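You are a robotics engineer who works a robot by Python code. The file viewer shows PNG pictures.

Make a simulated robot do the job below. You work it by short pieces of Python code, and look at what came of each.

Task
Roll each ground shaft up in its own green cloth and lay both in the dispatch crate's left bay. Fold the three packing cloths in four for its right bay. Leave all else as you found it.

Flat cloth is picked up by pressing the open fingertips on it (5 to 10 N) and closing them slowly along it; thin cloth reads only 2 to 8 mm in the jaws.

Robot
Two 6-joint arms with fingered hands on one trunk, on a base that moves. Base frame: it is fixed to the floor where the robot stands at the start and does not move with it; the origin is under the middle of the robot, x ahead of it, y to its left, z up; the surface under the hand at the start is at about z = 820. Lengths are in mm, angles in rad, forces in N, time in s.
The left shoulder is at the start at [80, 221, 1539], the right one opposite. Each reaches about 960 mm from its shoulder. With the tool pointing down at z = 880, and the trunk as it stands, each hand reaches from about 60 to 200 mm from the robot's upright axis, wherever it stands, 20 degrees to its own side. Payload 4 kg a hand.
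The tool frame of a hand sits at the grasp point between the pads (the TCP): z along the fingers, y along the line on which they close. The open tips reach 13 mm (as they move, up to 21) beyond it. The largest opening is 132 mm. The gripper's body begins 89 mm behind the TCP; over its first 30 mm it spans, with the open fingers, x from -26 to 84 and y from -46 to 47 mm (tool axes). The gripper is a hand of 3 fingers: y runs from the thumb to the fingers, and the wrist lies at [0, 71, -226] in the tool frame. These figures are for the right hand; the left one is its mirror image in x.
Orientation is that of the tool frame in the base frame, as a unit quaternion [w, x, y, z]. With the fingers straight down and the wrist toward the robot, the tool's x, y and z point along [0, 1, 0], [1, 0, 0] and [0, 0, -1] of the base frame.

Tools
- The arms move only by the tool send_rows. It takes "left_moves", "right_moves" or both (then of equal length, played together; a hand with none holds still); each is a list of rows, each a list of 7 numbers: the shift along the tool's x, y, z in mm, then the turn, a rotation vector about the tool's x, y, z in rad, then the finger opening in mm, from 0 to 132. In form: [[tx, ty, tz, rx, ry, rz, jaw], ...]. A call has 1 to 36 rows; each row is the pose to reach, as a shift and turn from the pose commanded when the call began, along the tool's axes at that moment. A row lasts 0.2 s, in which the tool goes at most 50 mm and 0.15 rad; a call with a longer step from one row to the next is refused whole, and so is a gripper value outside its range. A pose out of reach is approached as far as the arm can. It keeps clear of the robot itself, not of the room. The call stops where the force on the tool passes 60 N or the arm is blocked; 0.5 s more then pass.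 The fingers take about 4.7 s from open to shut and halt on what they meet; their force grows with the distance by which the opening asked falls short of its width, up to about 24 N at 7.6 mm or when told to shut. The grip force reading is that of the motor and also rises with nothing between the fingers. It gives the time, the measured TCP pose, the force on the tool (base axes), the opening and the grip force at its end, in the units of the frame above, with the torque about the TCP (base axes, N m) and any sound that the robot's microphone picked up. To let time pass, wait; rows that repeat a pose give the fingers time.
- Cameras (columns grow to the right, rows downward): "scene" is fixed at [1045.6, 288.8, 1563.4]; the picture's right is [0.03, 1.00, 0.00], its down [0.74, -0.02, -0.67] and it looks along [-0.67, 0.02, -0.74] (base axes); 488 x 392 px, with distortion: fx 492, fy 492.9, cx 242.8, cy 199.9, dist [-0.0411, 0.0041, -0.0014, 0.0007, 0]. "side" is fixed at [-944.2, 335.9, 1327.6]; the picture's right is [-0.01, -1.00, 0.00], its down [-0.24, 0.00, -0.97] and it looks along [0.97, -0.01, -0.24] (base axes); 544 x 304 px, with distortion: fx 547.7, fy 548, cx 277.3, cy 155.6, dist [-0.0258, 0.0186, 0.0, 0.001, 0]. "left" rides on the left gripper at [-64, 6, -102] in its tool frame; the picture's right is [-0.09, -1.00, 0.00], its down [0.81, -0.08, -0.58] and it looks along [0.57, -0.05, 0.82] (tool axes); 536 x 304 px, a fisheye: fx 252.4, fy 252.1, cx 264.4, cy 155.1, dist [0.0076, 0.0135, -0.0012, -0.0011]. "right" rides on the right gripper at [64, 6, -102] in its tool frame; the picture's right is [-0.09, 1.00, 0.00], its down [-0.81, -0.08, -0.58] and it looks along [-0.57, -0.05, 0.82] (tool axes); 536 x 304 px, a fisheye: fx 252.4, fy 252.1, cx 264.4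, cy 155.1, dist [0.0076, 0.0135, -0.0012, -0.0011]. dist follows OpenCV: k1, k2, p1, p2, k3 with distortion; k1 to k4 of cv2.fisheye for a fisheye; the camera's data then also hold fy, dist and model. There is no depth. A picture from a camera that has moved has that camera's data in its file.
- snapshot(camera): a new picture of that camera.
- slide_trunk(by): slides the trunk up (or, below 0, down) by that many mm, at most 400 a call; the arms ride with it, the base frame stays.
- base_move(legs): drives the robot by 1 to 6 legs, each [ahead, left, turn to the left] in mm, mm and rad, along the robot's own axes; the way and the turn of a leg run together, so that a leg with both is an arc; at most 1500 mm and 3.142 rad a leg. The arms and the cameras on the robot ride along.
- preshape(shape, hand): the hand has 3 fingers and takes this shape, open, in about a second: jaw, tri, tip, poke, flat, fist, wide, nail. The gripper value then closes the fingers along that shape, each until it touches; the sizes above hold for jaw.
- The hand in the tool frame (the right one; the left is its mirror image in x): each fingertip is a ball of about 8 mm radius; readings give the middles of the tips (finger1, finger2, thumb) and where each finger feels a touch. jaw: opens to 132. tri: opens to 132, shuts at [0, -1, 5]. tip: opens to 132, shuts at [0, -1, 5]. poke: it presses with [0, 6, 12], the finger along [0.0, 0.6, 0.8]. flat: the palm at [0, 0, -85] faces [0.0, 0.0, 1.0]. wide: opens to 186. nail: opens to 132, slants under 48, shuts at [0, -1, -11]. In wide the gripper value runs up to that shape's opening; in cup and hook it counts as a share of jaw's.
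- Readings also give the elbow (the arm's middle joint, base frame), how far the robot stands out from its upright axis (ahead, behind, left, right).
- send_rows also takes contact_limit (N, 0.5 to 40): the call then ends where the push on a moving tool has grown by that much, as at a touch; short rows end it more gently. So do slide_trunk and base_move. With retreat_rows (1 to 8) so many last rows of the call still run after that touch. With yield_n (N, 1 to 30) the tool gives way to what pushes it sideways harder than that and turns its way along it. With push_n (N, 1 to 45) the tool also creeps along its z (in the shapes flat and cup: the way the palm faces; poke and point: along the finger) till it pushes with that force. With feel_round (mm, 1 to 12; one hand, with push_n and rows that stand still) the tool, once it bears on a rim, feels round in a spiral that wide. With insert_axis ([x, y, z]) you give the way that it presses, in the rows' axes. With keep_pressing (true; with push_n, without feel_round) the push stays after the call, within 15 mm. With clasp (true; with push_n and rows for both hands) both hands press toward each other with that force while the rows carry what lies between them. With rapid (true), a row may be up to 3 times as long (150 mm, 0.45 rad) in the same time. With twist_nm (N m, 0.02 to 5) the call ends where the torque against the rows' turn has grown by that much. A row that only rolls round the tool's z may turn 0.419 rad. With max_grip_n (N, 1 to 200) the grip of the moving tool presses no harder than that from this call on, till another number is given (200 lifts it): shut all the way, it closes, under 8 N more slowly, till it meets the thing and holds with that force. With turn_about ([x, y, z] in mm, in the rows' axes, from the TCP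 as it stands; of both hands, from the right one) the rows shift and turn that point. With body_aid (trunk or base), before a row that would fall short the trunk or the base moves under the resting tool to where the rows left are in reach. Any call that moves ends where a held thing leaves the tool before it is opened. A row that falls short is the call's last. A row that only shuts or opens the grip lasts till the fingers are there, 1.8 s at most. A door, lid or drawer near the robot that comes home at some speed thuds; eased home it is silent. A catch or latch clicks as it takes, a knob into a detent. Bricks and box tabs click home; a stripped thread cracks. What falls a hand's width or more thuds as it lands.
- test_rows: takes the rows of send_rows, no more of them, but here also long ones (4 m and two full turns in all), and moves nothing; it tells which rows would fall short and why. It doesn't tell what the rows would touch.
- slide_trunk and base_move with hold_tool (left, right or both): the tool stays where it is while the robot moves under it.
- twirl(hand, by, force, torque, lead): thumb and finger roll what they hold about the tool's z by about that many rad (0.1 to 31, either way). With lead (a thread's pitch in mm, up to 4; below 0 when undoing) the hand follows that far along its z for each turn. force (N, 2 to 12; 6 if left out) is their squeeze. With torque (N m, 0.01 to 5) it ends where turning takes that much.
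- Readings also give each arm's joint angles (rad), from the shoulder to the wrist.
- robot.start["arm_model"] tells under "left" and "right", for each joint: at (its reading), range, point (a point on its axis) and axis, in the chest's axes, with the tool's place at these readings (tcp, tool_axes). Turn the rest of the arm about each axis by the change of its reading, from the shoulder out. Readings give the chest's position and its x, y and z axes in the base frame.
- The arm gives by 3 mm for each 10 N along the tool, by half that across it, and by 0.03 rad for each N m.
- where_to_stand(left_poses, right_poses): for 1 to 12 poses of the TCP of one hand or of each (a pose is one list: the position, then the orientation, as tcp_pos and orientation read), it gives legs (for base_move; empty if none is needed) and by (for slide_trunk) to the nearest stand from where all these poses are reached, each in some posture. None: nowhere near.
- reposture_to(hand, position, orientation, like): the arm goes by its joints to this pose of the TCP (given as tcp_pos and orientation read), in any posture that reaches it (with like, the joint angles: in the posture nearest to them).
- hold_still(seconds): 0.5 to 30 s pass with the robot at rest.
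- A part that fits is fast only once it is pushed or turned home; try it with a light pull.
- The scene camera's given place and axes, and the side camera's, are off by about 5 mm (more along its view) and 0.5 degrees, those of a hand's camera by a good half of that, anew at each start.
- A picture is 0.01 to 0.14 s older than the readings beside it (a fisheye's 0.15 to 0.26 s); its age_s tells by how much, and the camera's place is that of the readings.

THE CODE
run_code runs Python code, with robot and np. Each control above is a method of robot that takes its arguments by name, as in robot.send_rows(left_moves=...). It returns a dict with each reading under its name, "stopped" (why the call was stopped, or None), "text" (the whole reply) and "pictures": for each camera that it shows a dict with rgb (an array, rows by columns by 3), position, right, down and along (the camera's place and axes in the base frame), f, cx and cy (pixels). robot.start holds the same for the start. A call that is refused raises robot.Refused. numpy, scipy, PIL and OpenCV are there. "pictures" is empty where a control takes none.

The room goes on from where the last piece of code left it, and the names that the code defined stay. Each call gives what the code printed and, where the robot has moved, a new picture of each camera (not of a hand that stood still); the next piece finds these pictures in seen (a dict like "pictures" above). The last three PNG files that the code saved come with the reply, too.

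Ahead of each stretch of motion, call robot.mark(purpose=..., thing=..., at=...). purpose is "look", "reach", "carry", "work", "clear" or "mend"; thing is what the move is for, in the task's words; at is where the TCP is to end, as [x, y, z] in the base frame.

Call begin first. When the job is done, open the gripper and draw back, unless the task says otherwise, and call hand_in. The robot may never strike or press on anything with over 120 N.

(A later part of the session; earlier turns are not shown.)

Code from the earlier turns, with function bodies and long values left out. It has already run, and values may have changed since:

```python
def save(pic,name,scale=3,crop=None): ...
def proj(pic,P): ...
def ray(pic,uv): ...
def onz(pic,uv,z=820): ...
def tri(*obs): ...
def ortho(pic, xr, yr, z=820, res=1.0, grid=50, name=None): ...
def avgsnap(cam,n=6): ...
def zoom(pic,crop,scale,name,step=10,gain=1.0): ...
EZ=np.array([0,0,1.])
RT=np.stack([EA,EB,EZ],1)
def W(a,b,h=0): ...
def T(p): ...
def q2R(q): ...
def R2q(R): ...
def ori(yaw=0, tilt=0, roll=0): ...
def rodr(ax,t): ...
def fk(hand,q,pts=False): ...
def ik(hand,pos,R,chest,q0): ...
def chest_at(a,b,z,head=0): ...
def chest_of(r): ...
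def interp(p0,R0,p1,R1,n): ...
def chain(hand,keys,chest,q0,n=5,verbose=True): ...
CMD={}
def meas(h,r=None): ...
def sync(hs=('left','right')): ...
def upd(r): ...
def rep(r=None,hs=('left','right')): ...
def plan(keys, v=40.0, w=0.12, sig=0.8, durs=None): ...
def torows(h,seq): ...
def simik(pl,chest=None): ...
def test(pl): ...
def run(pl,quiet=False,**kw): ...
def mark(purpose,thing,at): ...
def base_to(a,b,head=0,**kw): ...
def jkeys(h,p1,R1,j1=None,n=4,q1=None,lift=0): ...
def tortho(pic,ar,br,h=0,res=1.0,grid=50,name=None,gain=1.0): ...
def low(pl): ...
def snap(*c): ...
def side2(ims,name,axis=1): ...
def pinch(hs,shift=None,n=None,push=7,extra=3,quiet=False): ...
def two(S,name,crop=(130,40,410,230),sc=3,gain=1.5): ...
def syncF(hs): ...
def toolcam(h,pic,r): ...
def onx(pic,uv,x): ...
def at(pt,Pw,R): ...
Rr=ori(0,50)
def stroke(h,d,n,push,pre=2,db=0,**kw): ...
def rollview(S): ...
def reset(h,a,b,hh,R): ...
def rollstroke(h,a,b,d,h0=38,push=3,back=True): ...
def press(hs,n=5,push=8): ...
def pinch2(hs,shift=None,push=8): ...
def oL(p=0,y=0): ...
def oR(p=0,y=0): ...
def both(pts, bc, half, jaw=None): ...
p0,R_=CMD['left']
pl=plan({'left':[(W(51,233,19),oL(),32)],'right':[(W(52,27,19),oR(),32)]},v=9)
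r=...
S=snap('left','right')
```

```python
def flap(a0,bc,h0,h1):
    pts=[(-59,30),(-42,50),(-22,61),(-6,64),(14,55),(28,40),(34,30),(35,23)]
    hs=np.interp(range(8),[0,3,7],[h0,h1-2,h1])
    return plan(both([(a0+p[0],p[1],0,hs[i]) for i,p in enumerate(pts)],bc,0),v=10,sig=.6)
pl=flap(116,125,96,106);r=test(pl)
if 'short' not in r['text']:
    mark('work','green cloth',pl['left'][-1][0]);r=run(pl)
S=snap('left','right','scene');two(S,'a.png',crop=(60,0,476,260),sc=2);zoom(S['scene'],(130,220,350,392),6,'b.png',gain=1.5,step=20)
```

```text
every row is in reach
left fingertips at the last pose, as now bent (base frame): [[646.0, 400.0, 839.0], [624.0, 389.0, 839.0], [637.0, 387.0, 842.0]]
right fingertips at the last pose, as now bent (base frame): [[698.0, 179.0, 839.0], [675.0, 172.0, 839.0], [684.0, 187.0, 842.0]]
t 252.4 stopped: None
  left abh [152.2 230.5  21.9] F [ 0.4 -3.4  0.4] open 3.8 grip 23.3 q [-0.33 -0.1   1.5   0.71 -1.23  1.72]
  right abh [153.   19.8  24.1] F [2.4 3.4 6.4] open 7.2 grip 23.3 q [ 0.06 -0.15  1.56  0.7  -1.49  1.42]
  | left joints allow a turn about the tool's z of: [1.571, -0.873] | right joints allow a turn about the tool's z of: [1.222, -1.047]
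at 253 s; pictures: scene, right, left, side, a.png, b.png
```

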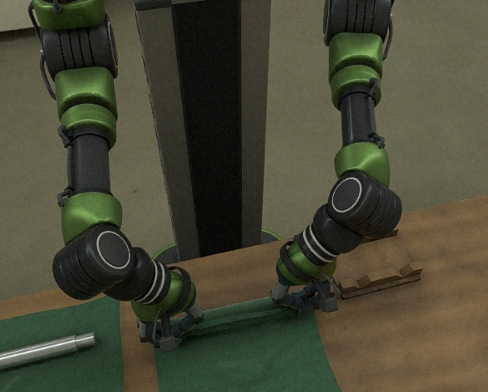

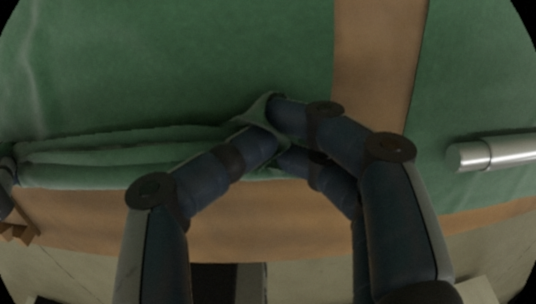

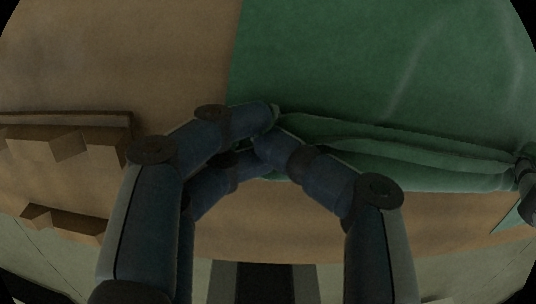

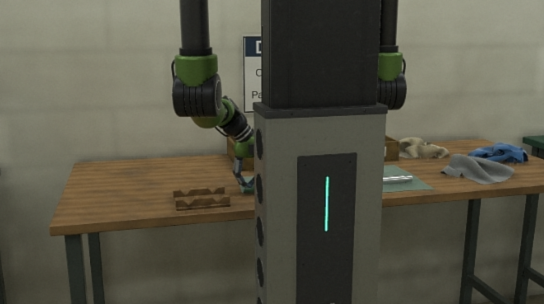

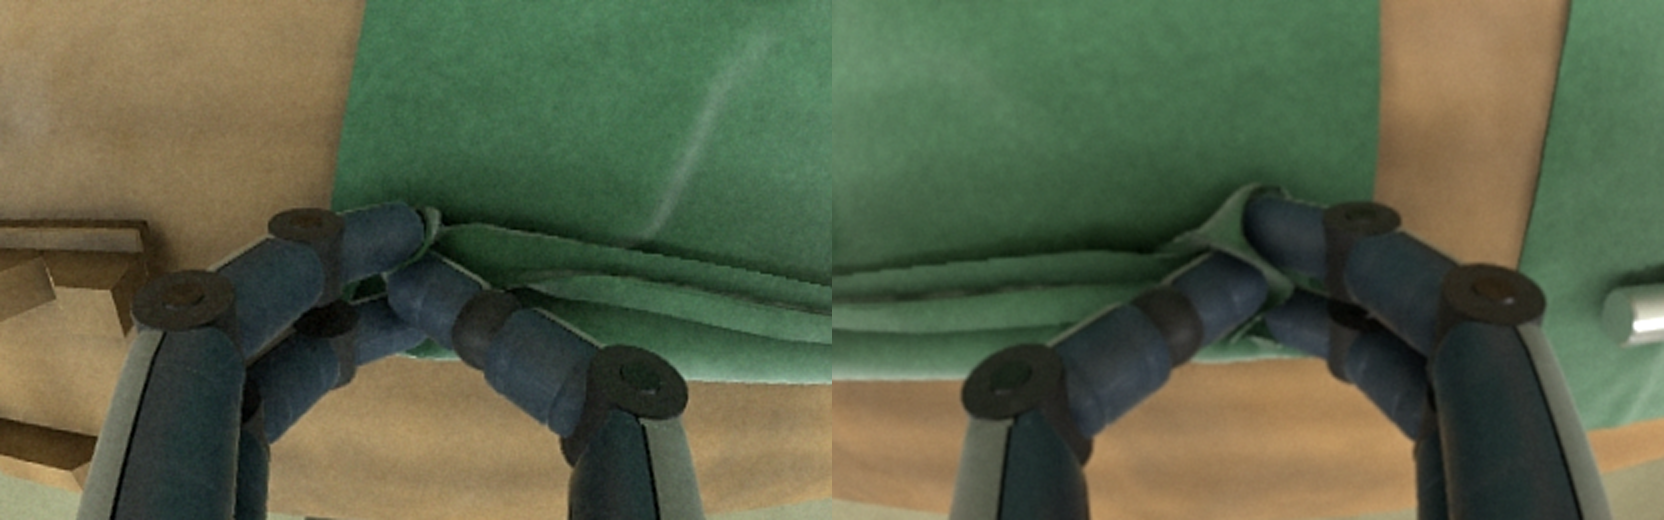

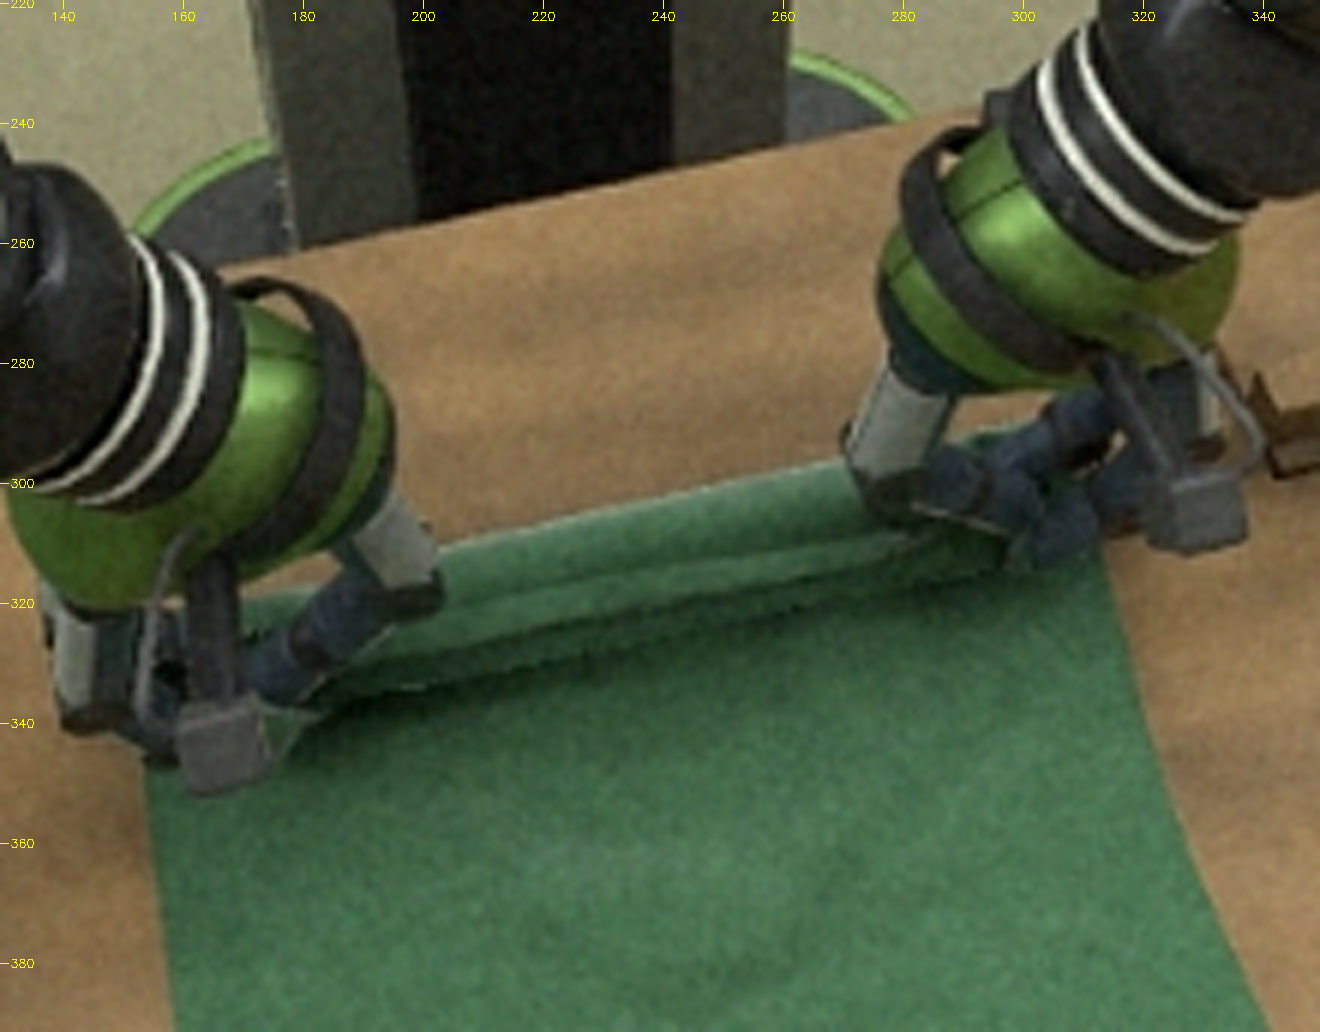

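```python
mark('clear','green cloth',W(172,258,72))
pl=plan({'left':[(W(155,233,25),oL(),14),(W(163,242,28),oL(),30),(W(168,254,72),oL(),36)],
         'right':[(W(156,17,27),oR(),14),(W(164,8,30),oR(),30),(W(168,-2,72),oR(),36)]},v=[5,5,18],sig=.5)
r=run(pl)
pl=plan({'right':[(W(158,50,95),ori(-50,22),22),(W(142,115,78),ori(-8,46),6),(W(136,121,52),Rr,0)],
         'left':[(W(190,290,88),oL(),36),(W(205,322,100),oL(),36),(W(210,330,105),oL(),36)]},v=[35,30,12])
simik(pl);r=test(pl)
if 'short' not in r['text']:
    mark('reach','second ground shaft in its green cloth',W(136,121,52));r=run(pl)
S=snap('left','right','scene');rollview(S);zoom(S['scene'],(130,220,350,392),6,'b.png',gain=1.5,step=20)
```

```text
t 255.6 stopped: None
  left abh [169.2 254.8  70.3] F [-0.5 -0.3 -1. ] open 35.5 grip 0.1 q [-0.25 -0.1   1.65  0.69 -1.4   1.75]
  right abh [168.3  -2.5  70.2] F [-0.1  0.5 -0.7] open 35.5 grip 0.1 q [ 0.13 -0.12  1.67  0.69 -1.64  1.46]
  | left joints allow a turn about the tool's z of: [1.047, -1.047] | right joints allow a turn about the tool's z of: [1.396, -0.698]
 ik right rows 19 worst 0.0 at 0 margin 0.26 dq 0.07 [-0.73 -0.36  1.74 -0.12 -1.25  0.76]
 ik left rows 19 worst 0.0 at 7 margin 0.4 dq 0.02 [-0.02 -0.02  1.66  0.7  -1.61  1.63]
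every row is in reach
left fingertips at the last pose, as now bent (base frame): [[677.0, 527.0, 917.0], [654.0, 522.0, 916.0], [678.0, 473.0, 919.0]]
right fingertips at the last pose, as now bent (base frame): [[664.0, 295.0, 887.0], [669.0, 271.0, 887.0], [633.0, 275.0, 848.0]]
t 260.0 stopped: None
  right abh [136.7 121.1  50.9] F [-3.9  2.3 -3.1] open 0.0 grip 3.5 q [-0.73 -0.37  1.74 -0.12 -1.25  0.76]
  left abh [211.3 330.7 102.3] F [-0.3 -0.  -0.8] open 35.5 grip 0.0 q [-0.02 -0.02  1.66  0.7  -1.61  1.64]
  | left joints allow a turn about the tool's z of: [0.698, -1.222] | right joints allow a turn about the tool's z of: [1.571, -4.189]
at 260 s; pictures: scene, right, left, side, a.png, b.png
```

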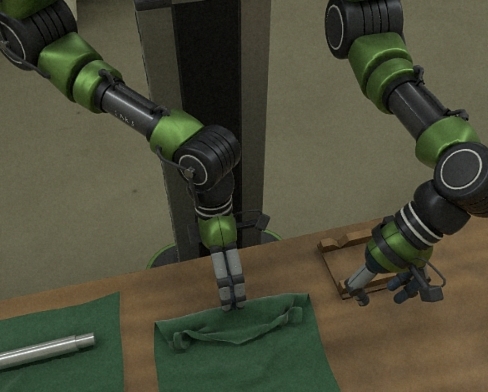

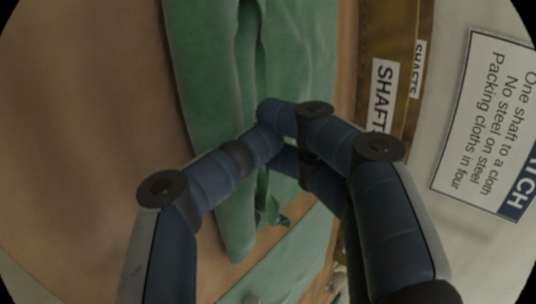

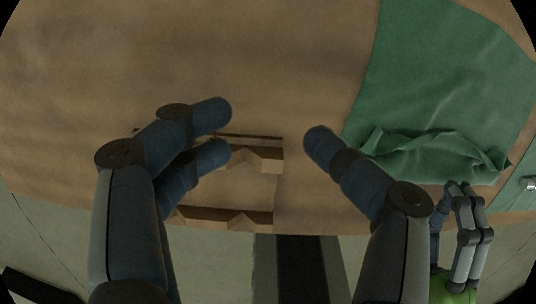

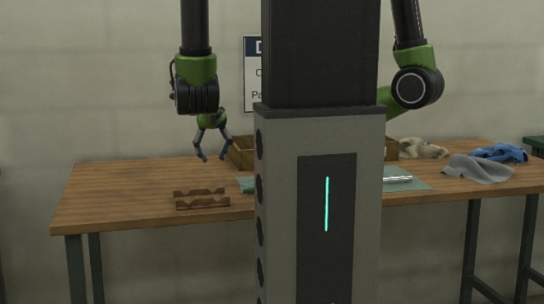

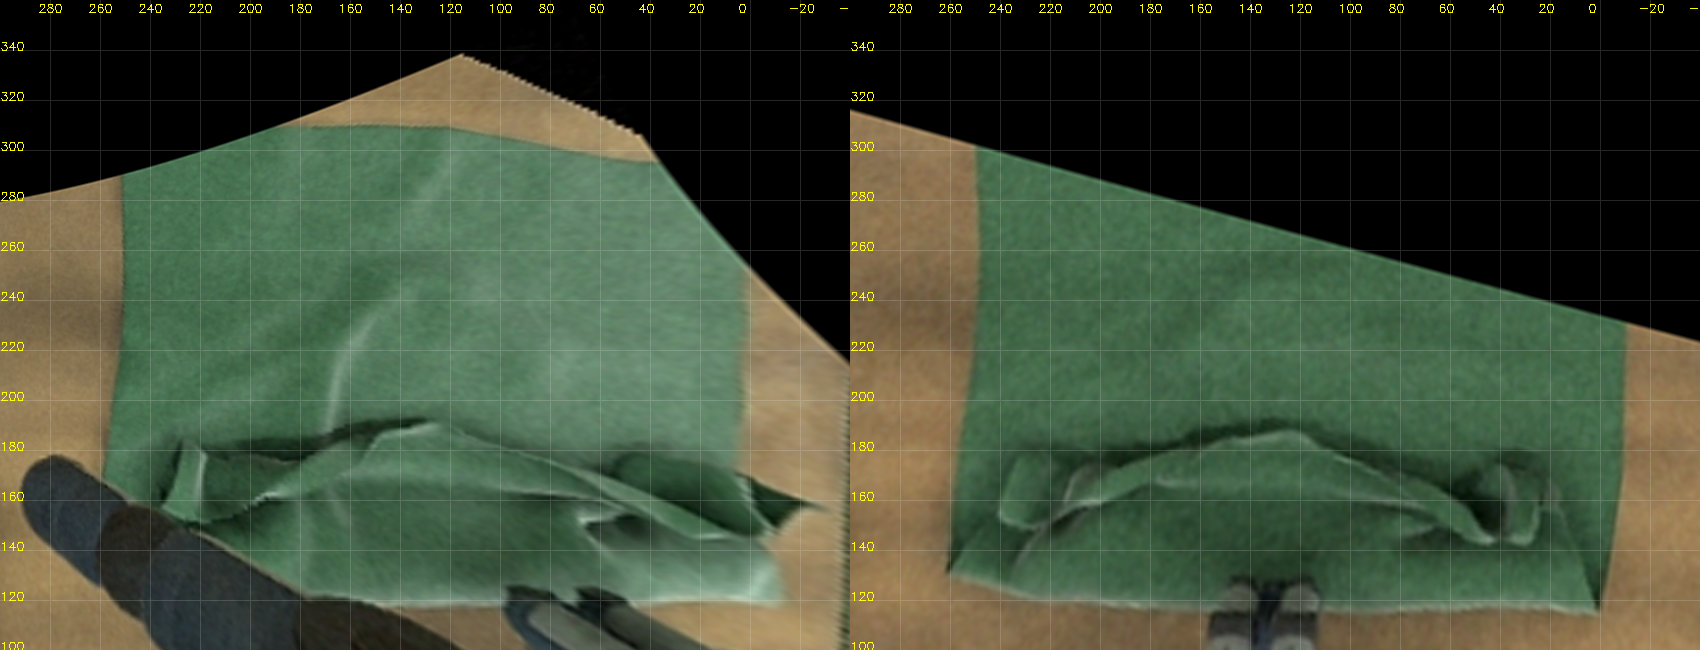

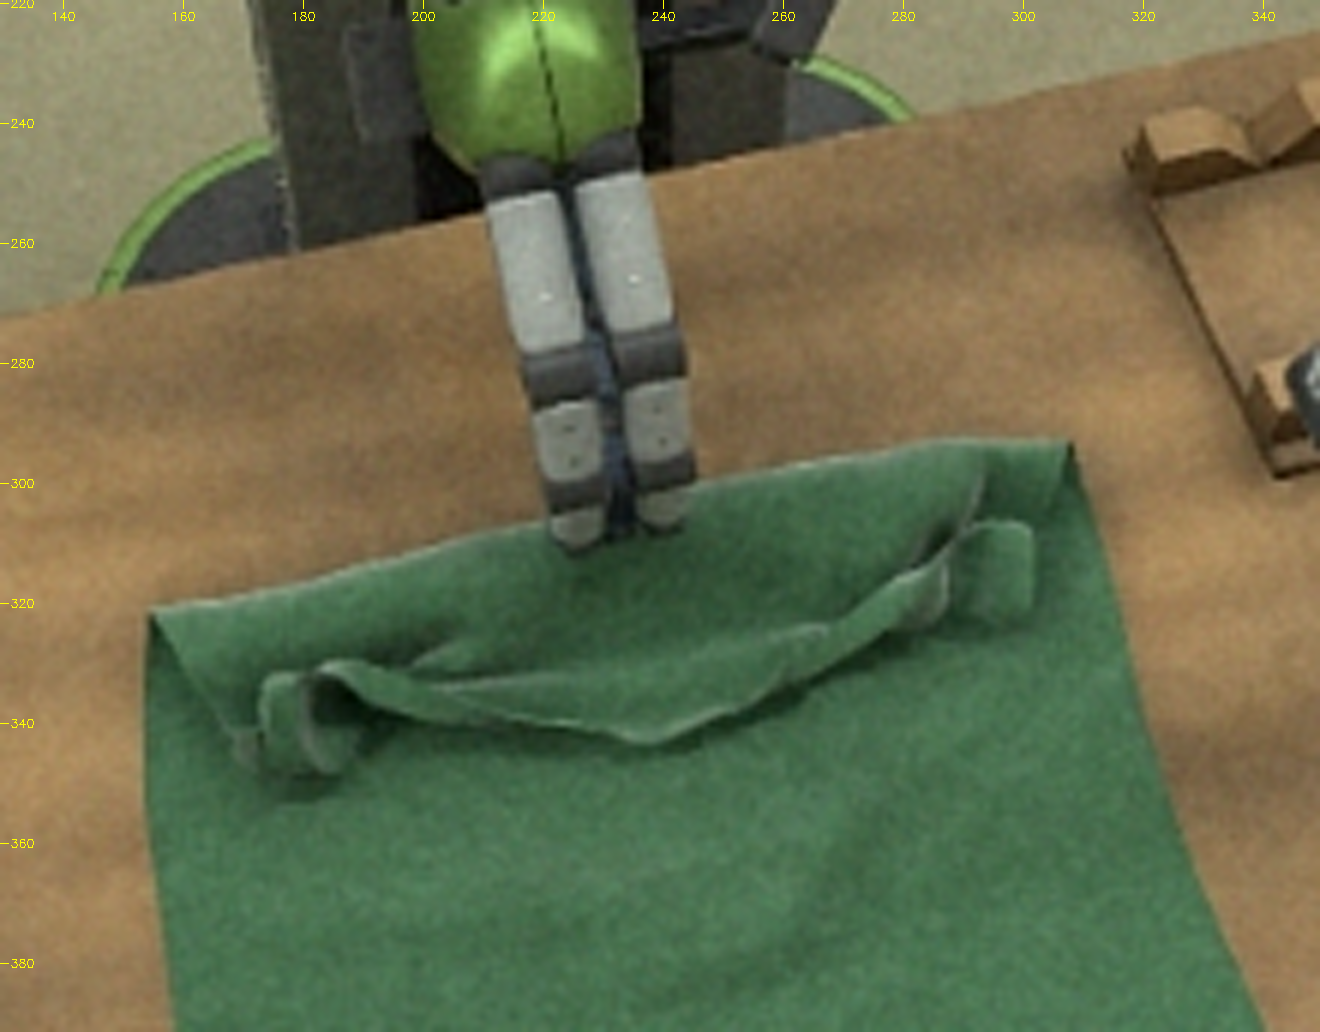

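```python
r=rollstroke('right',128,121,136,h0=34,back=False)
S=snap('left','right','scene');rollview(S);zoom(S['scene'],(130,220,350,392),6,'b.png',gain=1.5,step=20)
```

```text
t 267.3 stopped: None
  right abh [264.5 121.3  37.9] F [-2.9  2.  -0.8] open 0.0 grip 23.5 q [-0.47 -0.08  1.46 -0.08 -1.23  0.49]
  | right joints allow a turn about the tool's z of: [1.92, -3.665]
tip [266.5 121.1  40. ] [[12.1, 1.7, 3.7], [-11.5, 2.3, 4.9], [-0.2, 2.9, 0.2]] None [-0.32 -0.78 -0.27]
at 268 s; pictures: scene, right, side, a.png, b.png
```

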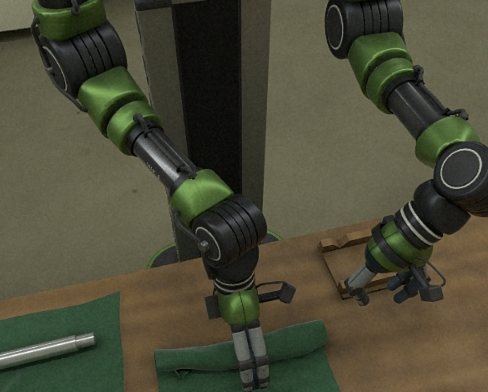

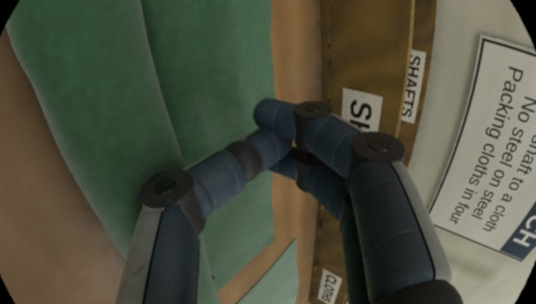

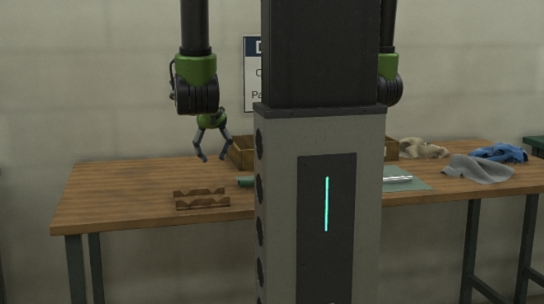

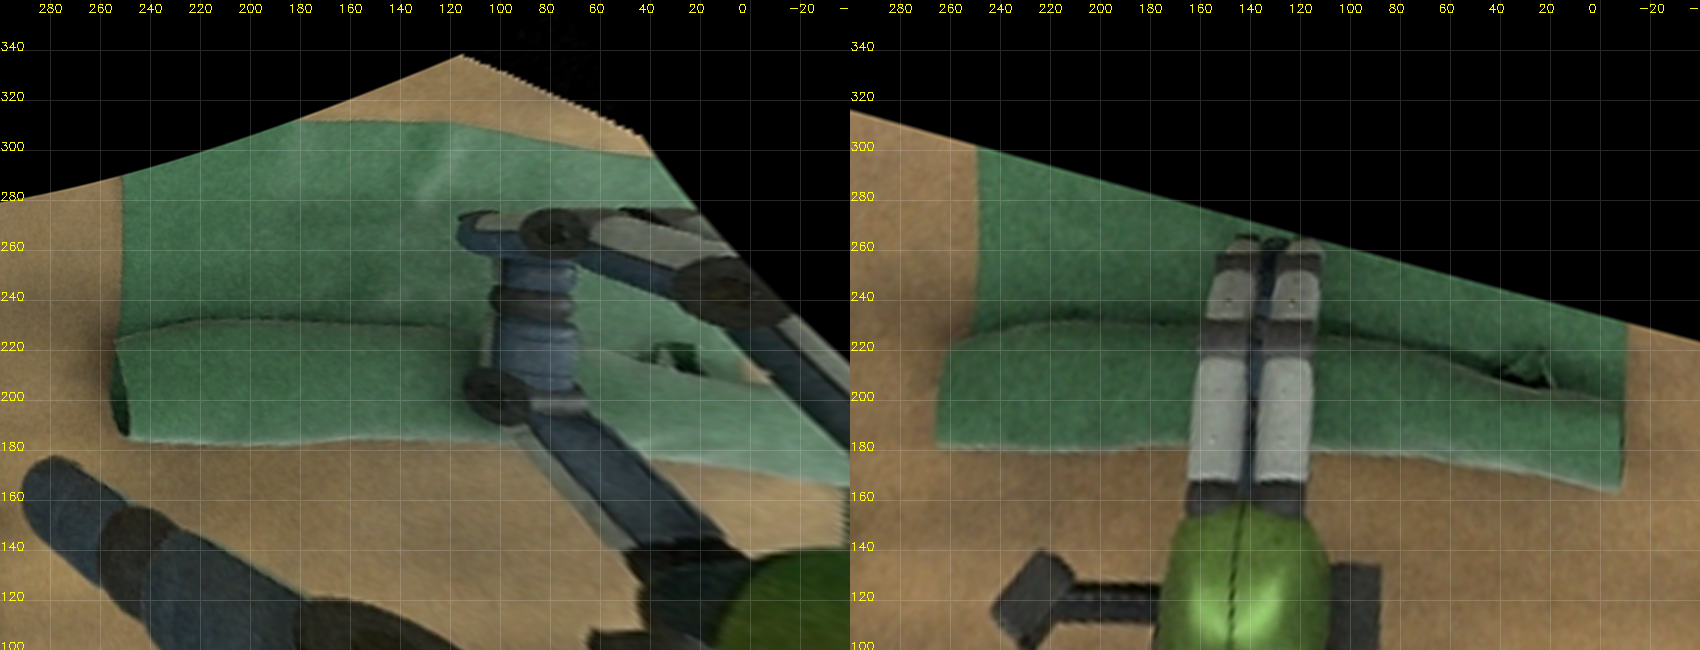

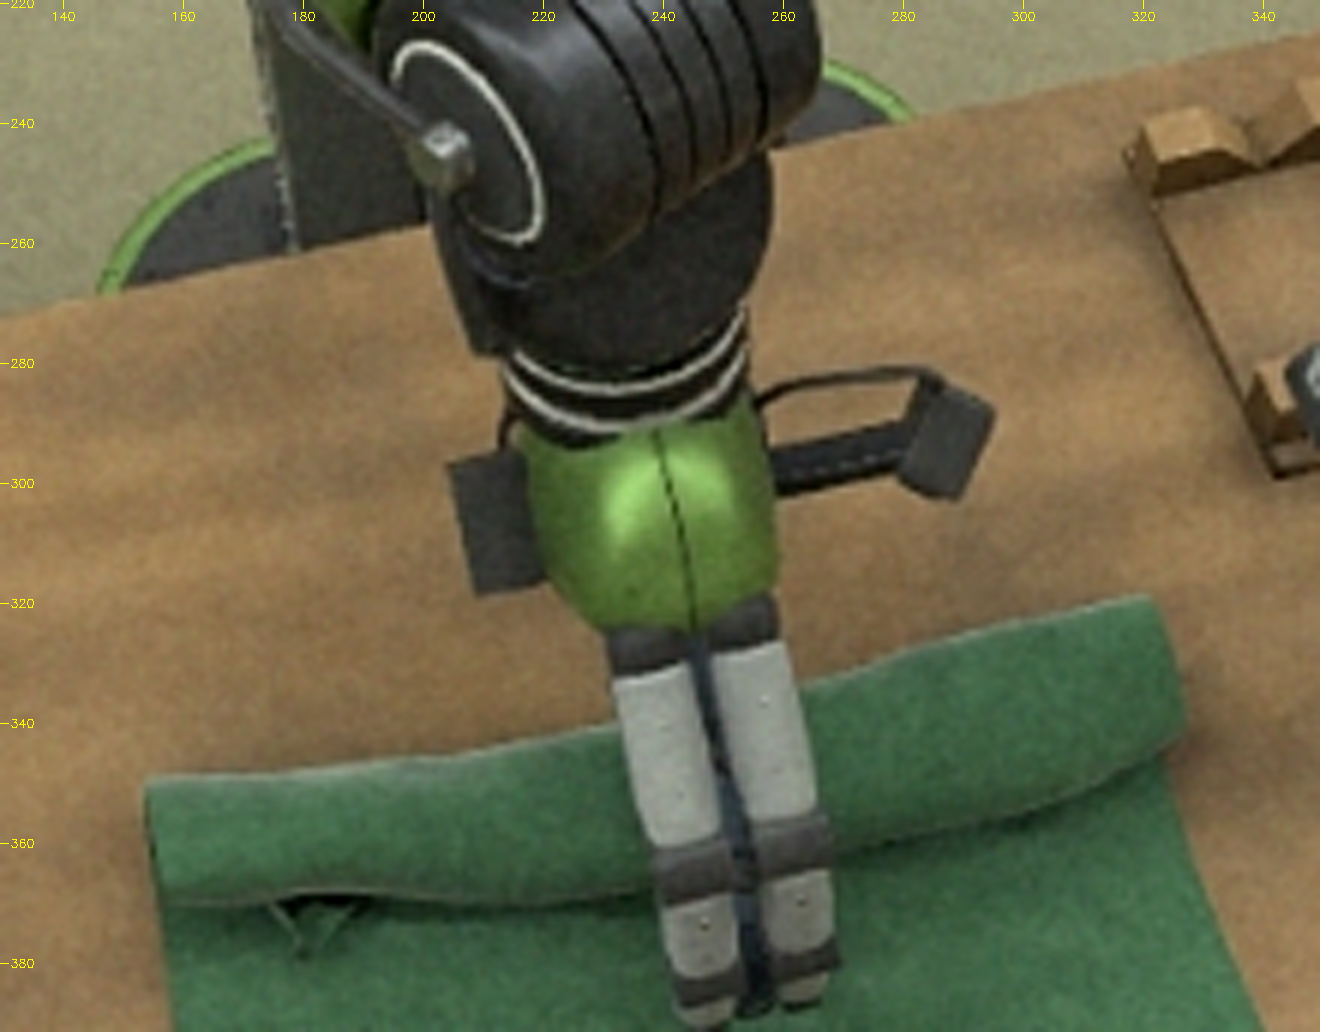

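```python
def setback(h,an,b,h0=38):
    syncF([h]);p,R=CMD[h]
    mark('reach','ground shaft in its green cloth',W(an,b,h0+14))
    return run(plan({h:[(p+EZ*8,R),(p+EZ*22,R),(W(an+6,b,h0+22),R),(W(an,b,h0+14),R)]},v=[4,10,22,8],sig=.5))
setback('right',192,116)
S=snap('left','right','scene');rollview(S)
```

```text
t 270.5 stopped: None
  right abh [190.8 116.   50.9] F [-3.8  2.2 -3. ] open 0.0 grip 3.5 q [-0.58 -0.27  1.66 -0.1  -1.25  0.61]
  | right joints allow a turn about the tool's z of: [1.745, -3.84]
at 271 s; pictures: scene, right, side, a.png
```

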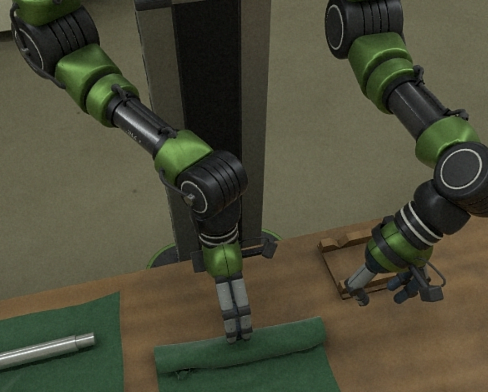

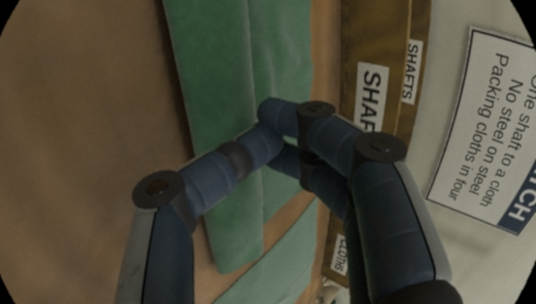

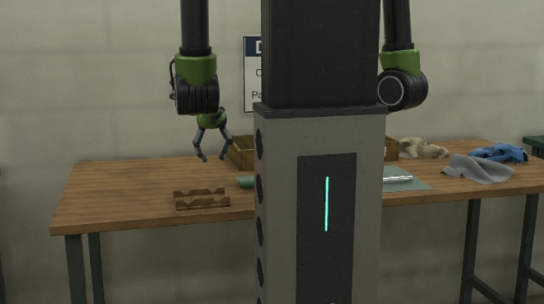

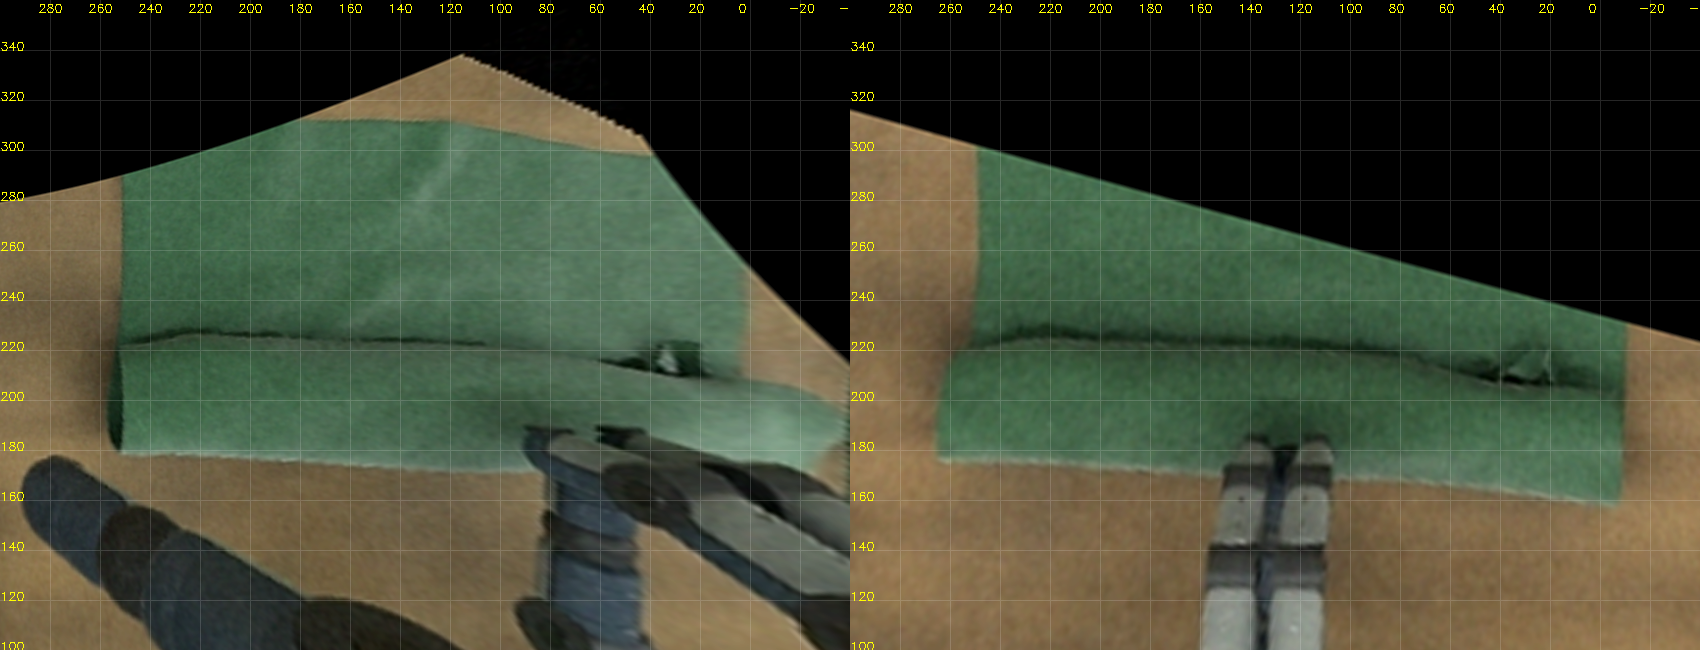

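```python
r=rollstroke('right',188,112,130,h0=38,back=False)
setback('right',254,114)
S=snap('left','right','scene');rollview(S)
```

```text
t 277.4 stopped: None
  right abh [317.2 112.8  38.7] F [-5.2  2.6  4.1] open 0.0 grip 23.9 q [-0.39  0.04  1.33 -0.06 -1.22  0.4 ]
  | right joints allow a turn about the tool's z of: [2.094, -3.491]
tip [318.7 112.9  41.4] [[11.4, 1.8, 4.3], [-11.6, 1.9, 4.3], [0.2, 3.1, -0.6]] None [-0.32 -0.54 -0.3 ]
t 279.9 stopped: None
  right abh [252.1 113.2  50.1] F [-3.9  2.6 -3. ] open 0.0 grip 3.3 q [-0.47 -0.13  1.54 -0.08 -1.26  0.49]
  | right joints allow a turn about the tool's z of: [1.92, -3.665]
at 280 s; pictures: scene, right, side, a.png
```

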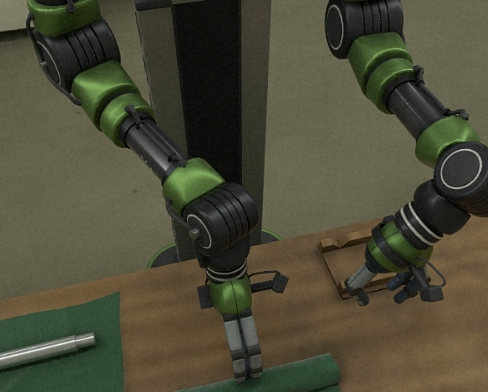

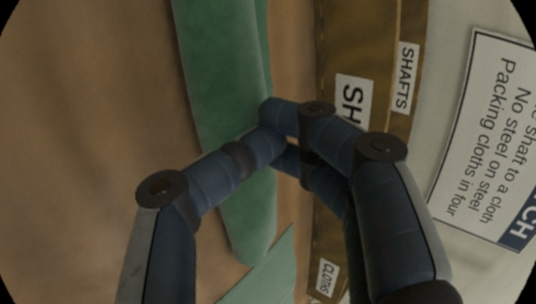

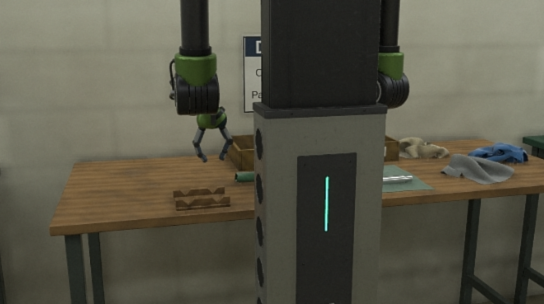

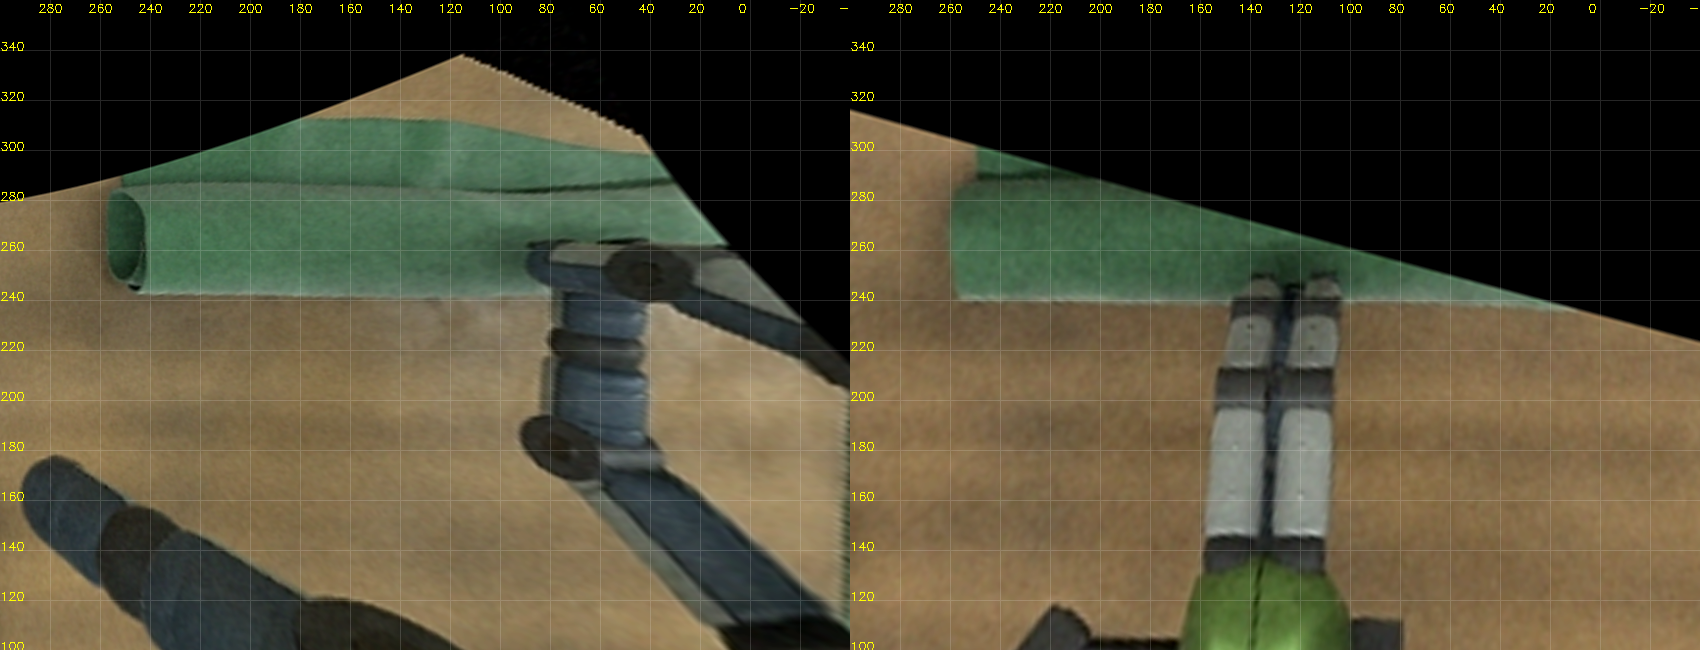

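```python
r=rollstroke('right',256,115,86,h0=39,back=False)
syncF(['right']);p,R=CMD['right']
qS={'left':[-.3,.2,0,1.2,.2,-1.9,.3],'right':[-.3,.2,0,1.2,.2,-1.9,.3]}
def feas(a,b,h,tilt,ar,br,cz,half=88,lean=4):
    o=[]
    for hd,sg in(('left',1),('right',-1)):
        q,e,m=ik(hd,W(a,b+sg*half,h),ori(0,tilt,-sg*lean),chest_at(ar,br,cz),qS[hd]);o.append(m if e<1 else -e)
    return round(min(o),2)
print((RT.T@ori(0,0,-4)).round(2))
for cz in(1585,1539,1500,1460,1420):
    print(cz,'grasp',[(ar,feas(302,117,14,2,ar,90,cz)) for ar in(-200,-160,-120,-90,-60,-30)])
    print('     far',[(ar,feas(535,55,24,7,ar,90,cz)) for ar in(-160,-120,-90,-60,-30)])
    print('     near',[(ar,feas(467,55,24,7,ar,90,cz)) for ar in(-160,-120,-90,-60,-30)])
```

```text
t 285.2 stopped: None
  right abh [340.  115.4  39.2] F [-4.9  2.1  4.9] open 0.0 grip 23.9 q [-0.37  0.1   1.25 -0.06 -1.2   0.39]
  | right joints allow a turn about the tool's z of: [2.094, -3.491]
tip [341.7 115.7  43. ] [[12.3, 3.3, 3.8], [-12.2, 2.7, 4.0], [0.3, 4.0, -1.2]] None [-0.3  -0.58 -0.28]
[[-0.    1.    0.  ]
 [ 1.    0.   -0.07]
 [-0.07  0.   -1.  ]]
1585 grasp [(-200, -7.89), (-160, 0.26), (-120, 0.19), (-90, 0.16), (-60, 0.15), (-30, 0.14)]
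     far [(-160, -94.36), (-120, -71.45), (-90, -54.84), (-60, -38.71), (-30, -23.08)]
     near [(-160, -55.93), (-120, -34.5), (-90, -18.99), (-60, -3.97), (-30, 0.3)]
1539 grasp [(-200, 0.14), (-160, 0.07), (-120, 0.03), (-90, 0.01), (-60, 0.0), (-30, 0.0)]
     far [(-160, -72.7), (-120, -49.76), (-90, -33.09), (-60, -16.87), (-30, -1.11)]
     near [(-160, -34.19), (-120, -12.63), (-90, 0.26), (-60, 0.17), (-30, 0.11)]
1500 grasp [(-200, -2.92), (-160, -14.85), (-120, -20.73), (-90, -22.39), (-60, -22.28), (-30, -20.73)]
     far [(-160, -56.3), (-120, -33.32), (-90, -16.58), (-60, 0.18), (-30, 0.11)]
     near [(-160, -17.68), (-120, 0.18), (-90, 0.08), (-60, 0.02), (-30, -3.8)]
1460 grasp [(-200, -33.41), (-160, -41.05), (-120, -43.91), (-90, -43.98), (-60, -42.62), (-30, -40.01)]
     far [(-160, -41.25), (-120, -18.19), (-90, -1.34), (-60, 0.03), (-30, -9.18)]
     near [(-160, -2.46), (-120, 0.01), (-90, -12.82), (-60, -23.43), (-30, -30.02)]
1420 grasp [(-200, -59.25), (-160, -63.54), (-120, -64.42), (-90, -63.39), (-60, -61.12), (-30, -57.71)]
     far [(-160, -27.89), (-120, -4.7), (-90, -3.4), (-60, -23.43), (-30, -38.43)]
     near [(-160, -2.01), (-120, -28.2), (-90, -41.18), (-60, -48.56), (-30, -52.87)]
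at 285 s; pictures: scene, right, side
```

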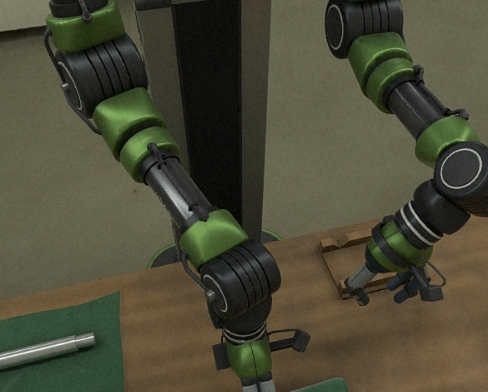

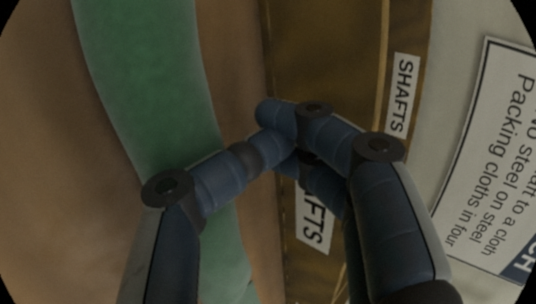

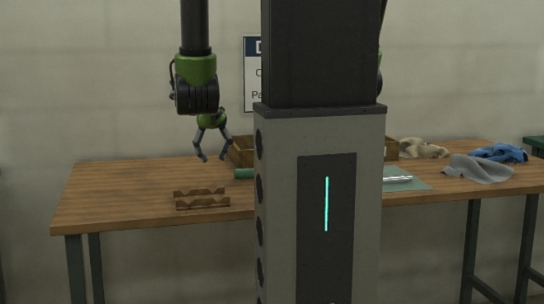

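```python
def g2(a,b,h,tilt,jaw=None,half=88,lean=4,yaw=0):
    c,s_=np.cos(np.radians(yaw)),np.sin(np.radians(yaw))
    return {'left':(W(a-half*s_,b+half*c,h),ori(yaw,tilt,-lean),jaw),'right':(W(a+half*s_,b-half*c,h),ori(yaw,tilt,lean),jaw)}
def keys2(*g): return {h:[x[h] for x in g] for h in('left','right')}
e=g2(243,206,82,17,58,half=94)
k={'right':[(p+EZ*8,R,0),(p+EZ*24,R,0),(W(295,113,88),ori(0,34),28),e['right']],
   'left':[(None,None,None),(W(212,328,104),oL(0,-10),38),(W(228,315,92),ori(40,12),48),e['left']]}
pl=plan(k,v=[4,10,25,25],sig=.5);simik(pl);r=test(pl)
if 'short' not in r['text']:
    mark('reach','second ground shaft in its green cloth',W(294,205,82));r=run(pl)
    r=base_to(-195,100)
S=snap('left','right','scene')
side2([tortho(S['left'],(220,400),(-60,290),h=16,res=.4,grid=20,gain=1.4),tortho(S['right'],(220,400),(-60,290),h=16,res=.4,grid=20,gain=1.4)],'a.png')
```

```text
ik right rows 18 worst 0.0 at 16 margin 0.06 dq 0.07 [-0.3   0.13  1.45  0.18 -1.95  0.31]
 ik left rows 18 worst 0.0 at 17 margin 0.04 dq 0.12 [-0.23  0.11  1.48  0.15 -1.96  0.22]
every row is in reach
left fingertips at the last pose, as now bent (base frame): [[739.0, 472.0, 903.0], [734.0, 495.0, 900.0], [686.0, 472.0, 888.0]]
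right fingertips at the last pose, as now bent (base frame): [[751.0, 306.0, 898.0], [758.0, 283.0, 896.0], [755.0, 294.0, 902.0]]
t 291.7 stopped: None
  right abh [241.1 111.1  80.1] F [-1.6  1.2 -1.5] open 57.5 grip 0.0 q [-0.3   0.11  1.48  0.18 -1.94  0.31]
  left abh [244.2 301.   79.6] F [ 0.7  0.2 -1.2] open 57.5 grip 0.1 q [-0.22  0.1   1.48  0.16 -1.97  0.23]
  | left joints allow a turn about the tool's z of: [3.316, -2.793] | right joints allow a turn about the tool's z of: [2.618, -3.316]
t 293.8 stopped: None
  left abh [293.7 210.7  79.7] F [ 0.3  0.3 -1.2] open 57.5 grip 0.1 q [-0.22  0.1   1.48  0.16 -1.97  0.23]
  right abh [290.4  21.1  80.3] F [-1.3  1.1 -1.6] open 57.5 grip 0.0 q [-0.3   0.11  1.48  0.18 -1.94  0.31]
  base ab [-193.3  100.9] head -0.1 chest z 1538.7
at 294 s; pictures: scene, right, left, side, a.png
```

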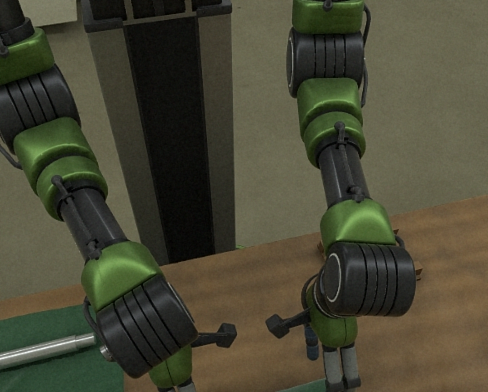

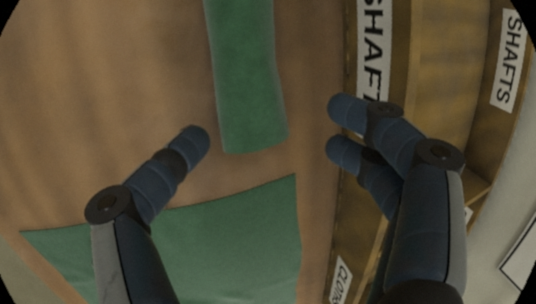

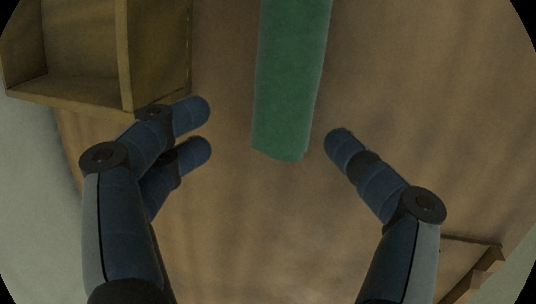

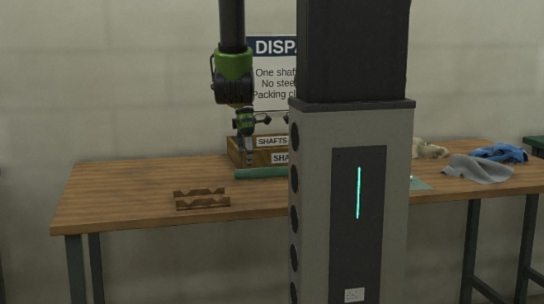

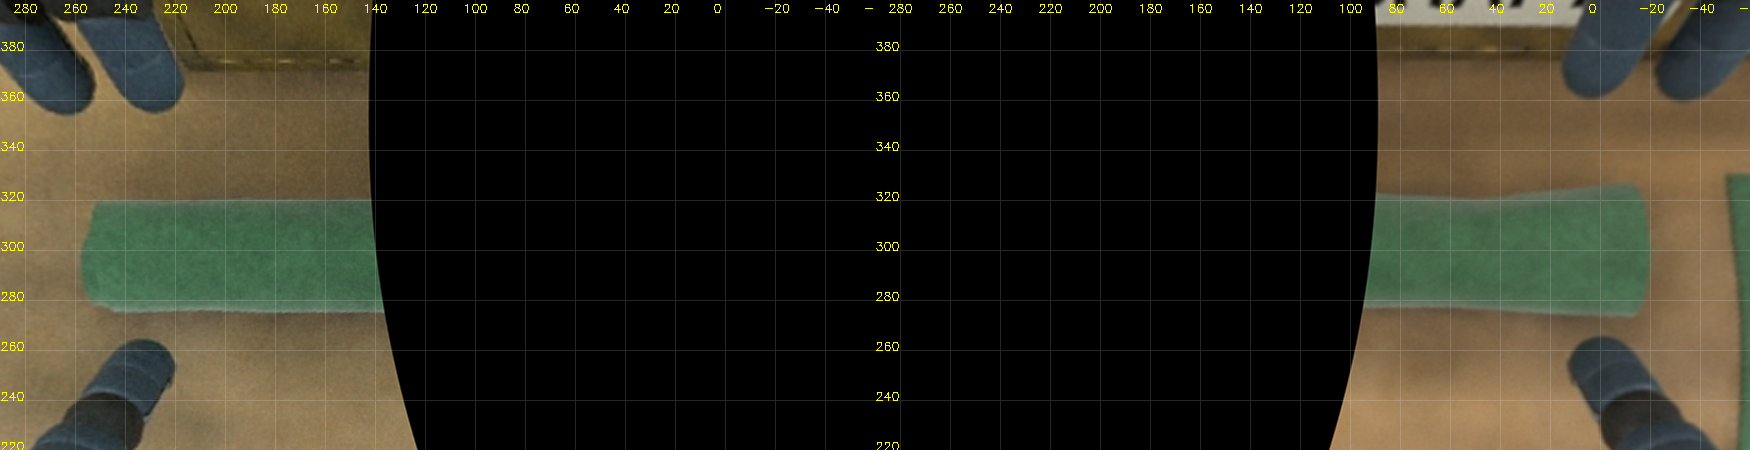

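```python
pl=plan(keys2(g2(297,118,48,9,56,half=88),g2(297,118,19,1.5,56,half=86)),v=[12,8],sig=.5);simik(pl);r=test(pl)
if 'short' not in r['text']:
    mark('reach','second ground shaft in its green cloth',pl['left'][-1][0]);r=run(pl)
    r=press(('left','right'),n=5,push=3);rep()
S=snap('left','right');two(S,'a.png')
```

```text
ik left rows 8 worst 0.0 at 3 margin 0.04 dq 0.09 [-0.21  0.37  0.9   0.19 -1.92  0.19]
 ik right rows 8 worst 0.0 at 1 margin 0.07 dq 0.1 [-0.28  0.41  0.84  0.24 -1.88  0.25]
every row is in reach
left fingertips at the last pose, as now bent (base frame): [[824.0, 392.0, 836.0], [819.0, 415.0, 833.0], [749.0, 386.0, 834.0]]
right fingertips at the last pose, as now bent (base frame): [[858.0, 249.0, 836.0], [862.0, 225.0, 834.0], [788.0, 220.0, 834.0]]
t 295.9 stopped: None
  left abh [297.7 203.3  18.6] F [ 0.7  0.9 -0.8] open 56.0 grip 0.1 q [-0.21  0.34  0.95  0.2  -1.93  0.2 ]
  right abh [298.2  30.9  18.6] F [-0.1  0.6 -0.1] open 56.0 grip 0.1 q [-0.28  0.38  0.89  0.24 -1.9   0.26]
  | left joints allow a turn about the tool's z of: [3.316, -2.793] | right joints allow a turn about the tool's z of: [2.618, -3.316]
t 297.6 stopped: None
  left abh [297.8 202.7  15.5] F [-0.2  2.9  5. ] open 56.0 grip 0.1 q [-0.21  0.36  0.91  0.19 -1.92  0.19]
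  right abh [297.8  31.1  15.6] F [-0.  -1.   5.1] open 55.8 grip 0.1 q [-0.28  0.4   0.85  0.24 -1.88  0.25]
  | left_mean force: [-0.14, 1.53, 1.46] | left_touch: [-, -, [5.3, -41.1, 14.3]] | right_mean force: [-0.43, -0.05, 1.78] | right_touch: [-, -, [-4.4, -39.8, 13.5]] | left joints allow a turn about the tool's z of: [3.316, -2.793] | right joints allow a turn about the tool's z of: [2.618, -3.316]
at 298 s; pictures: scene, right, left, side, a.png
```

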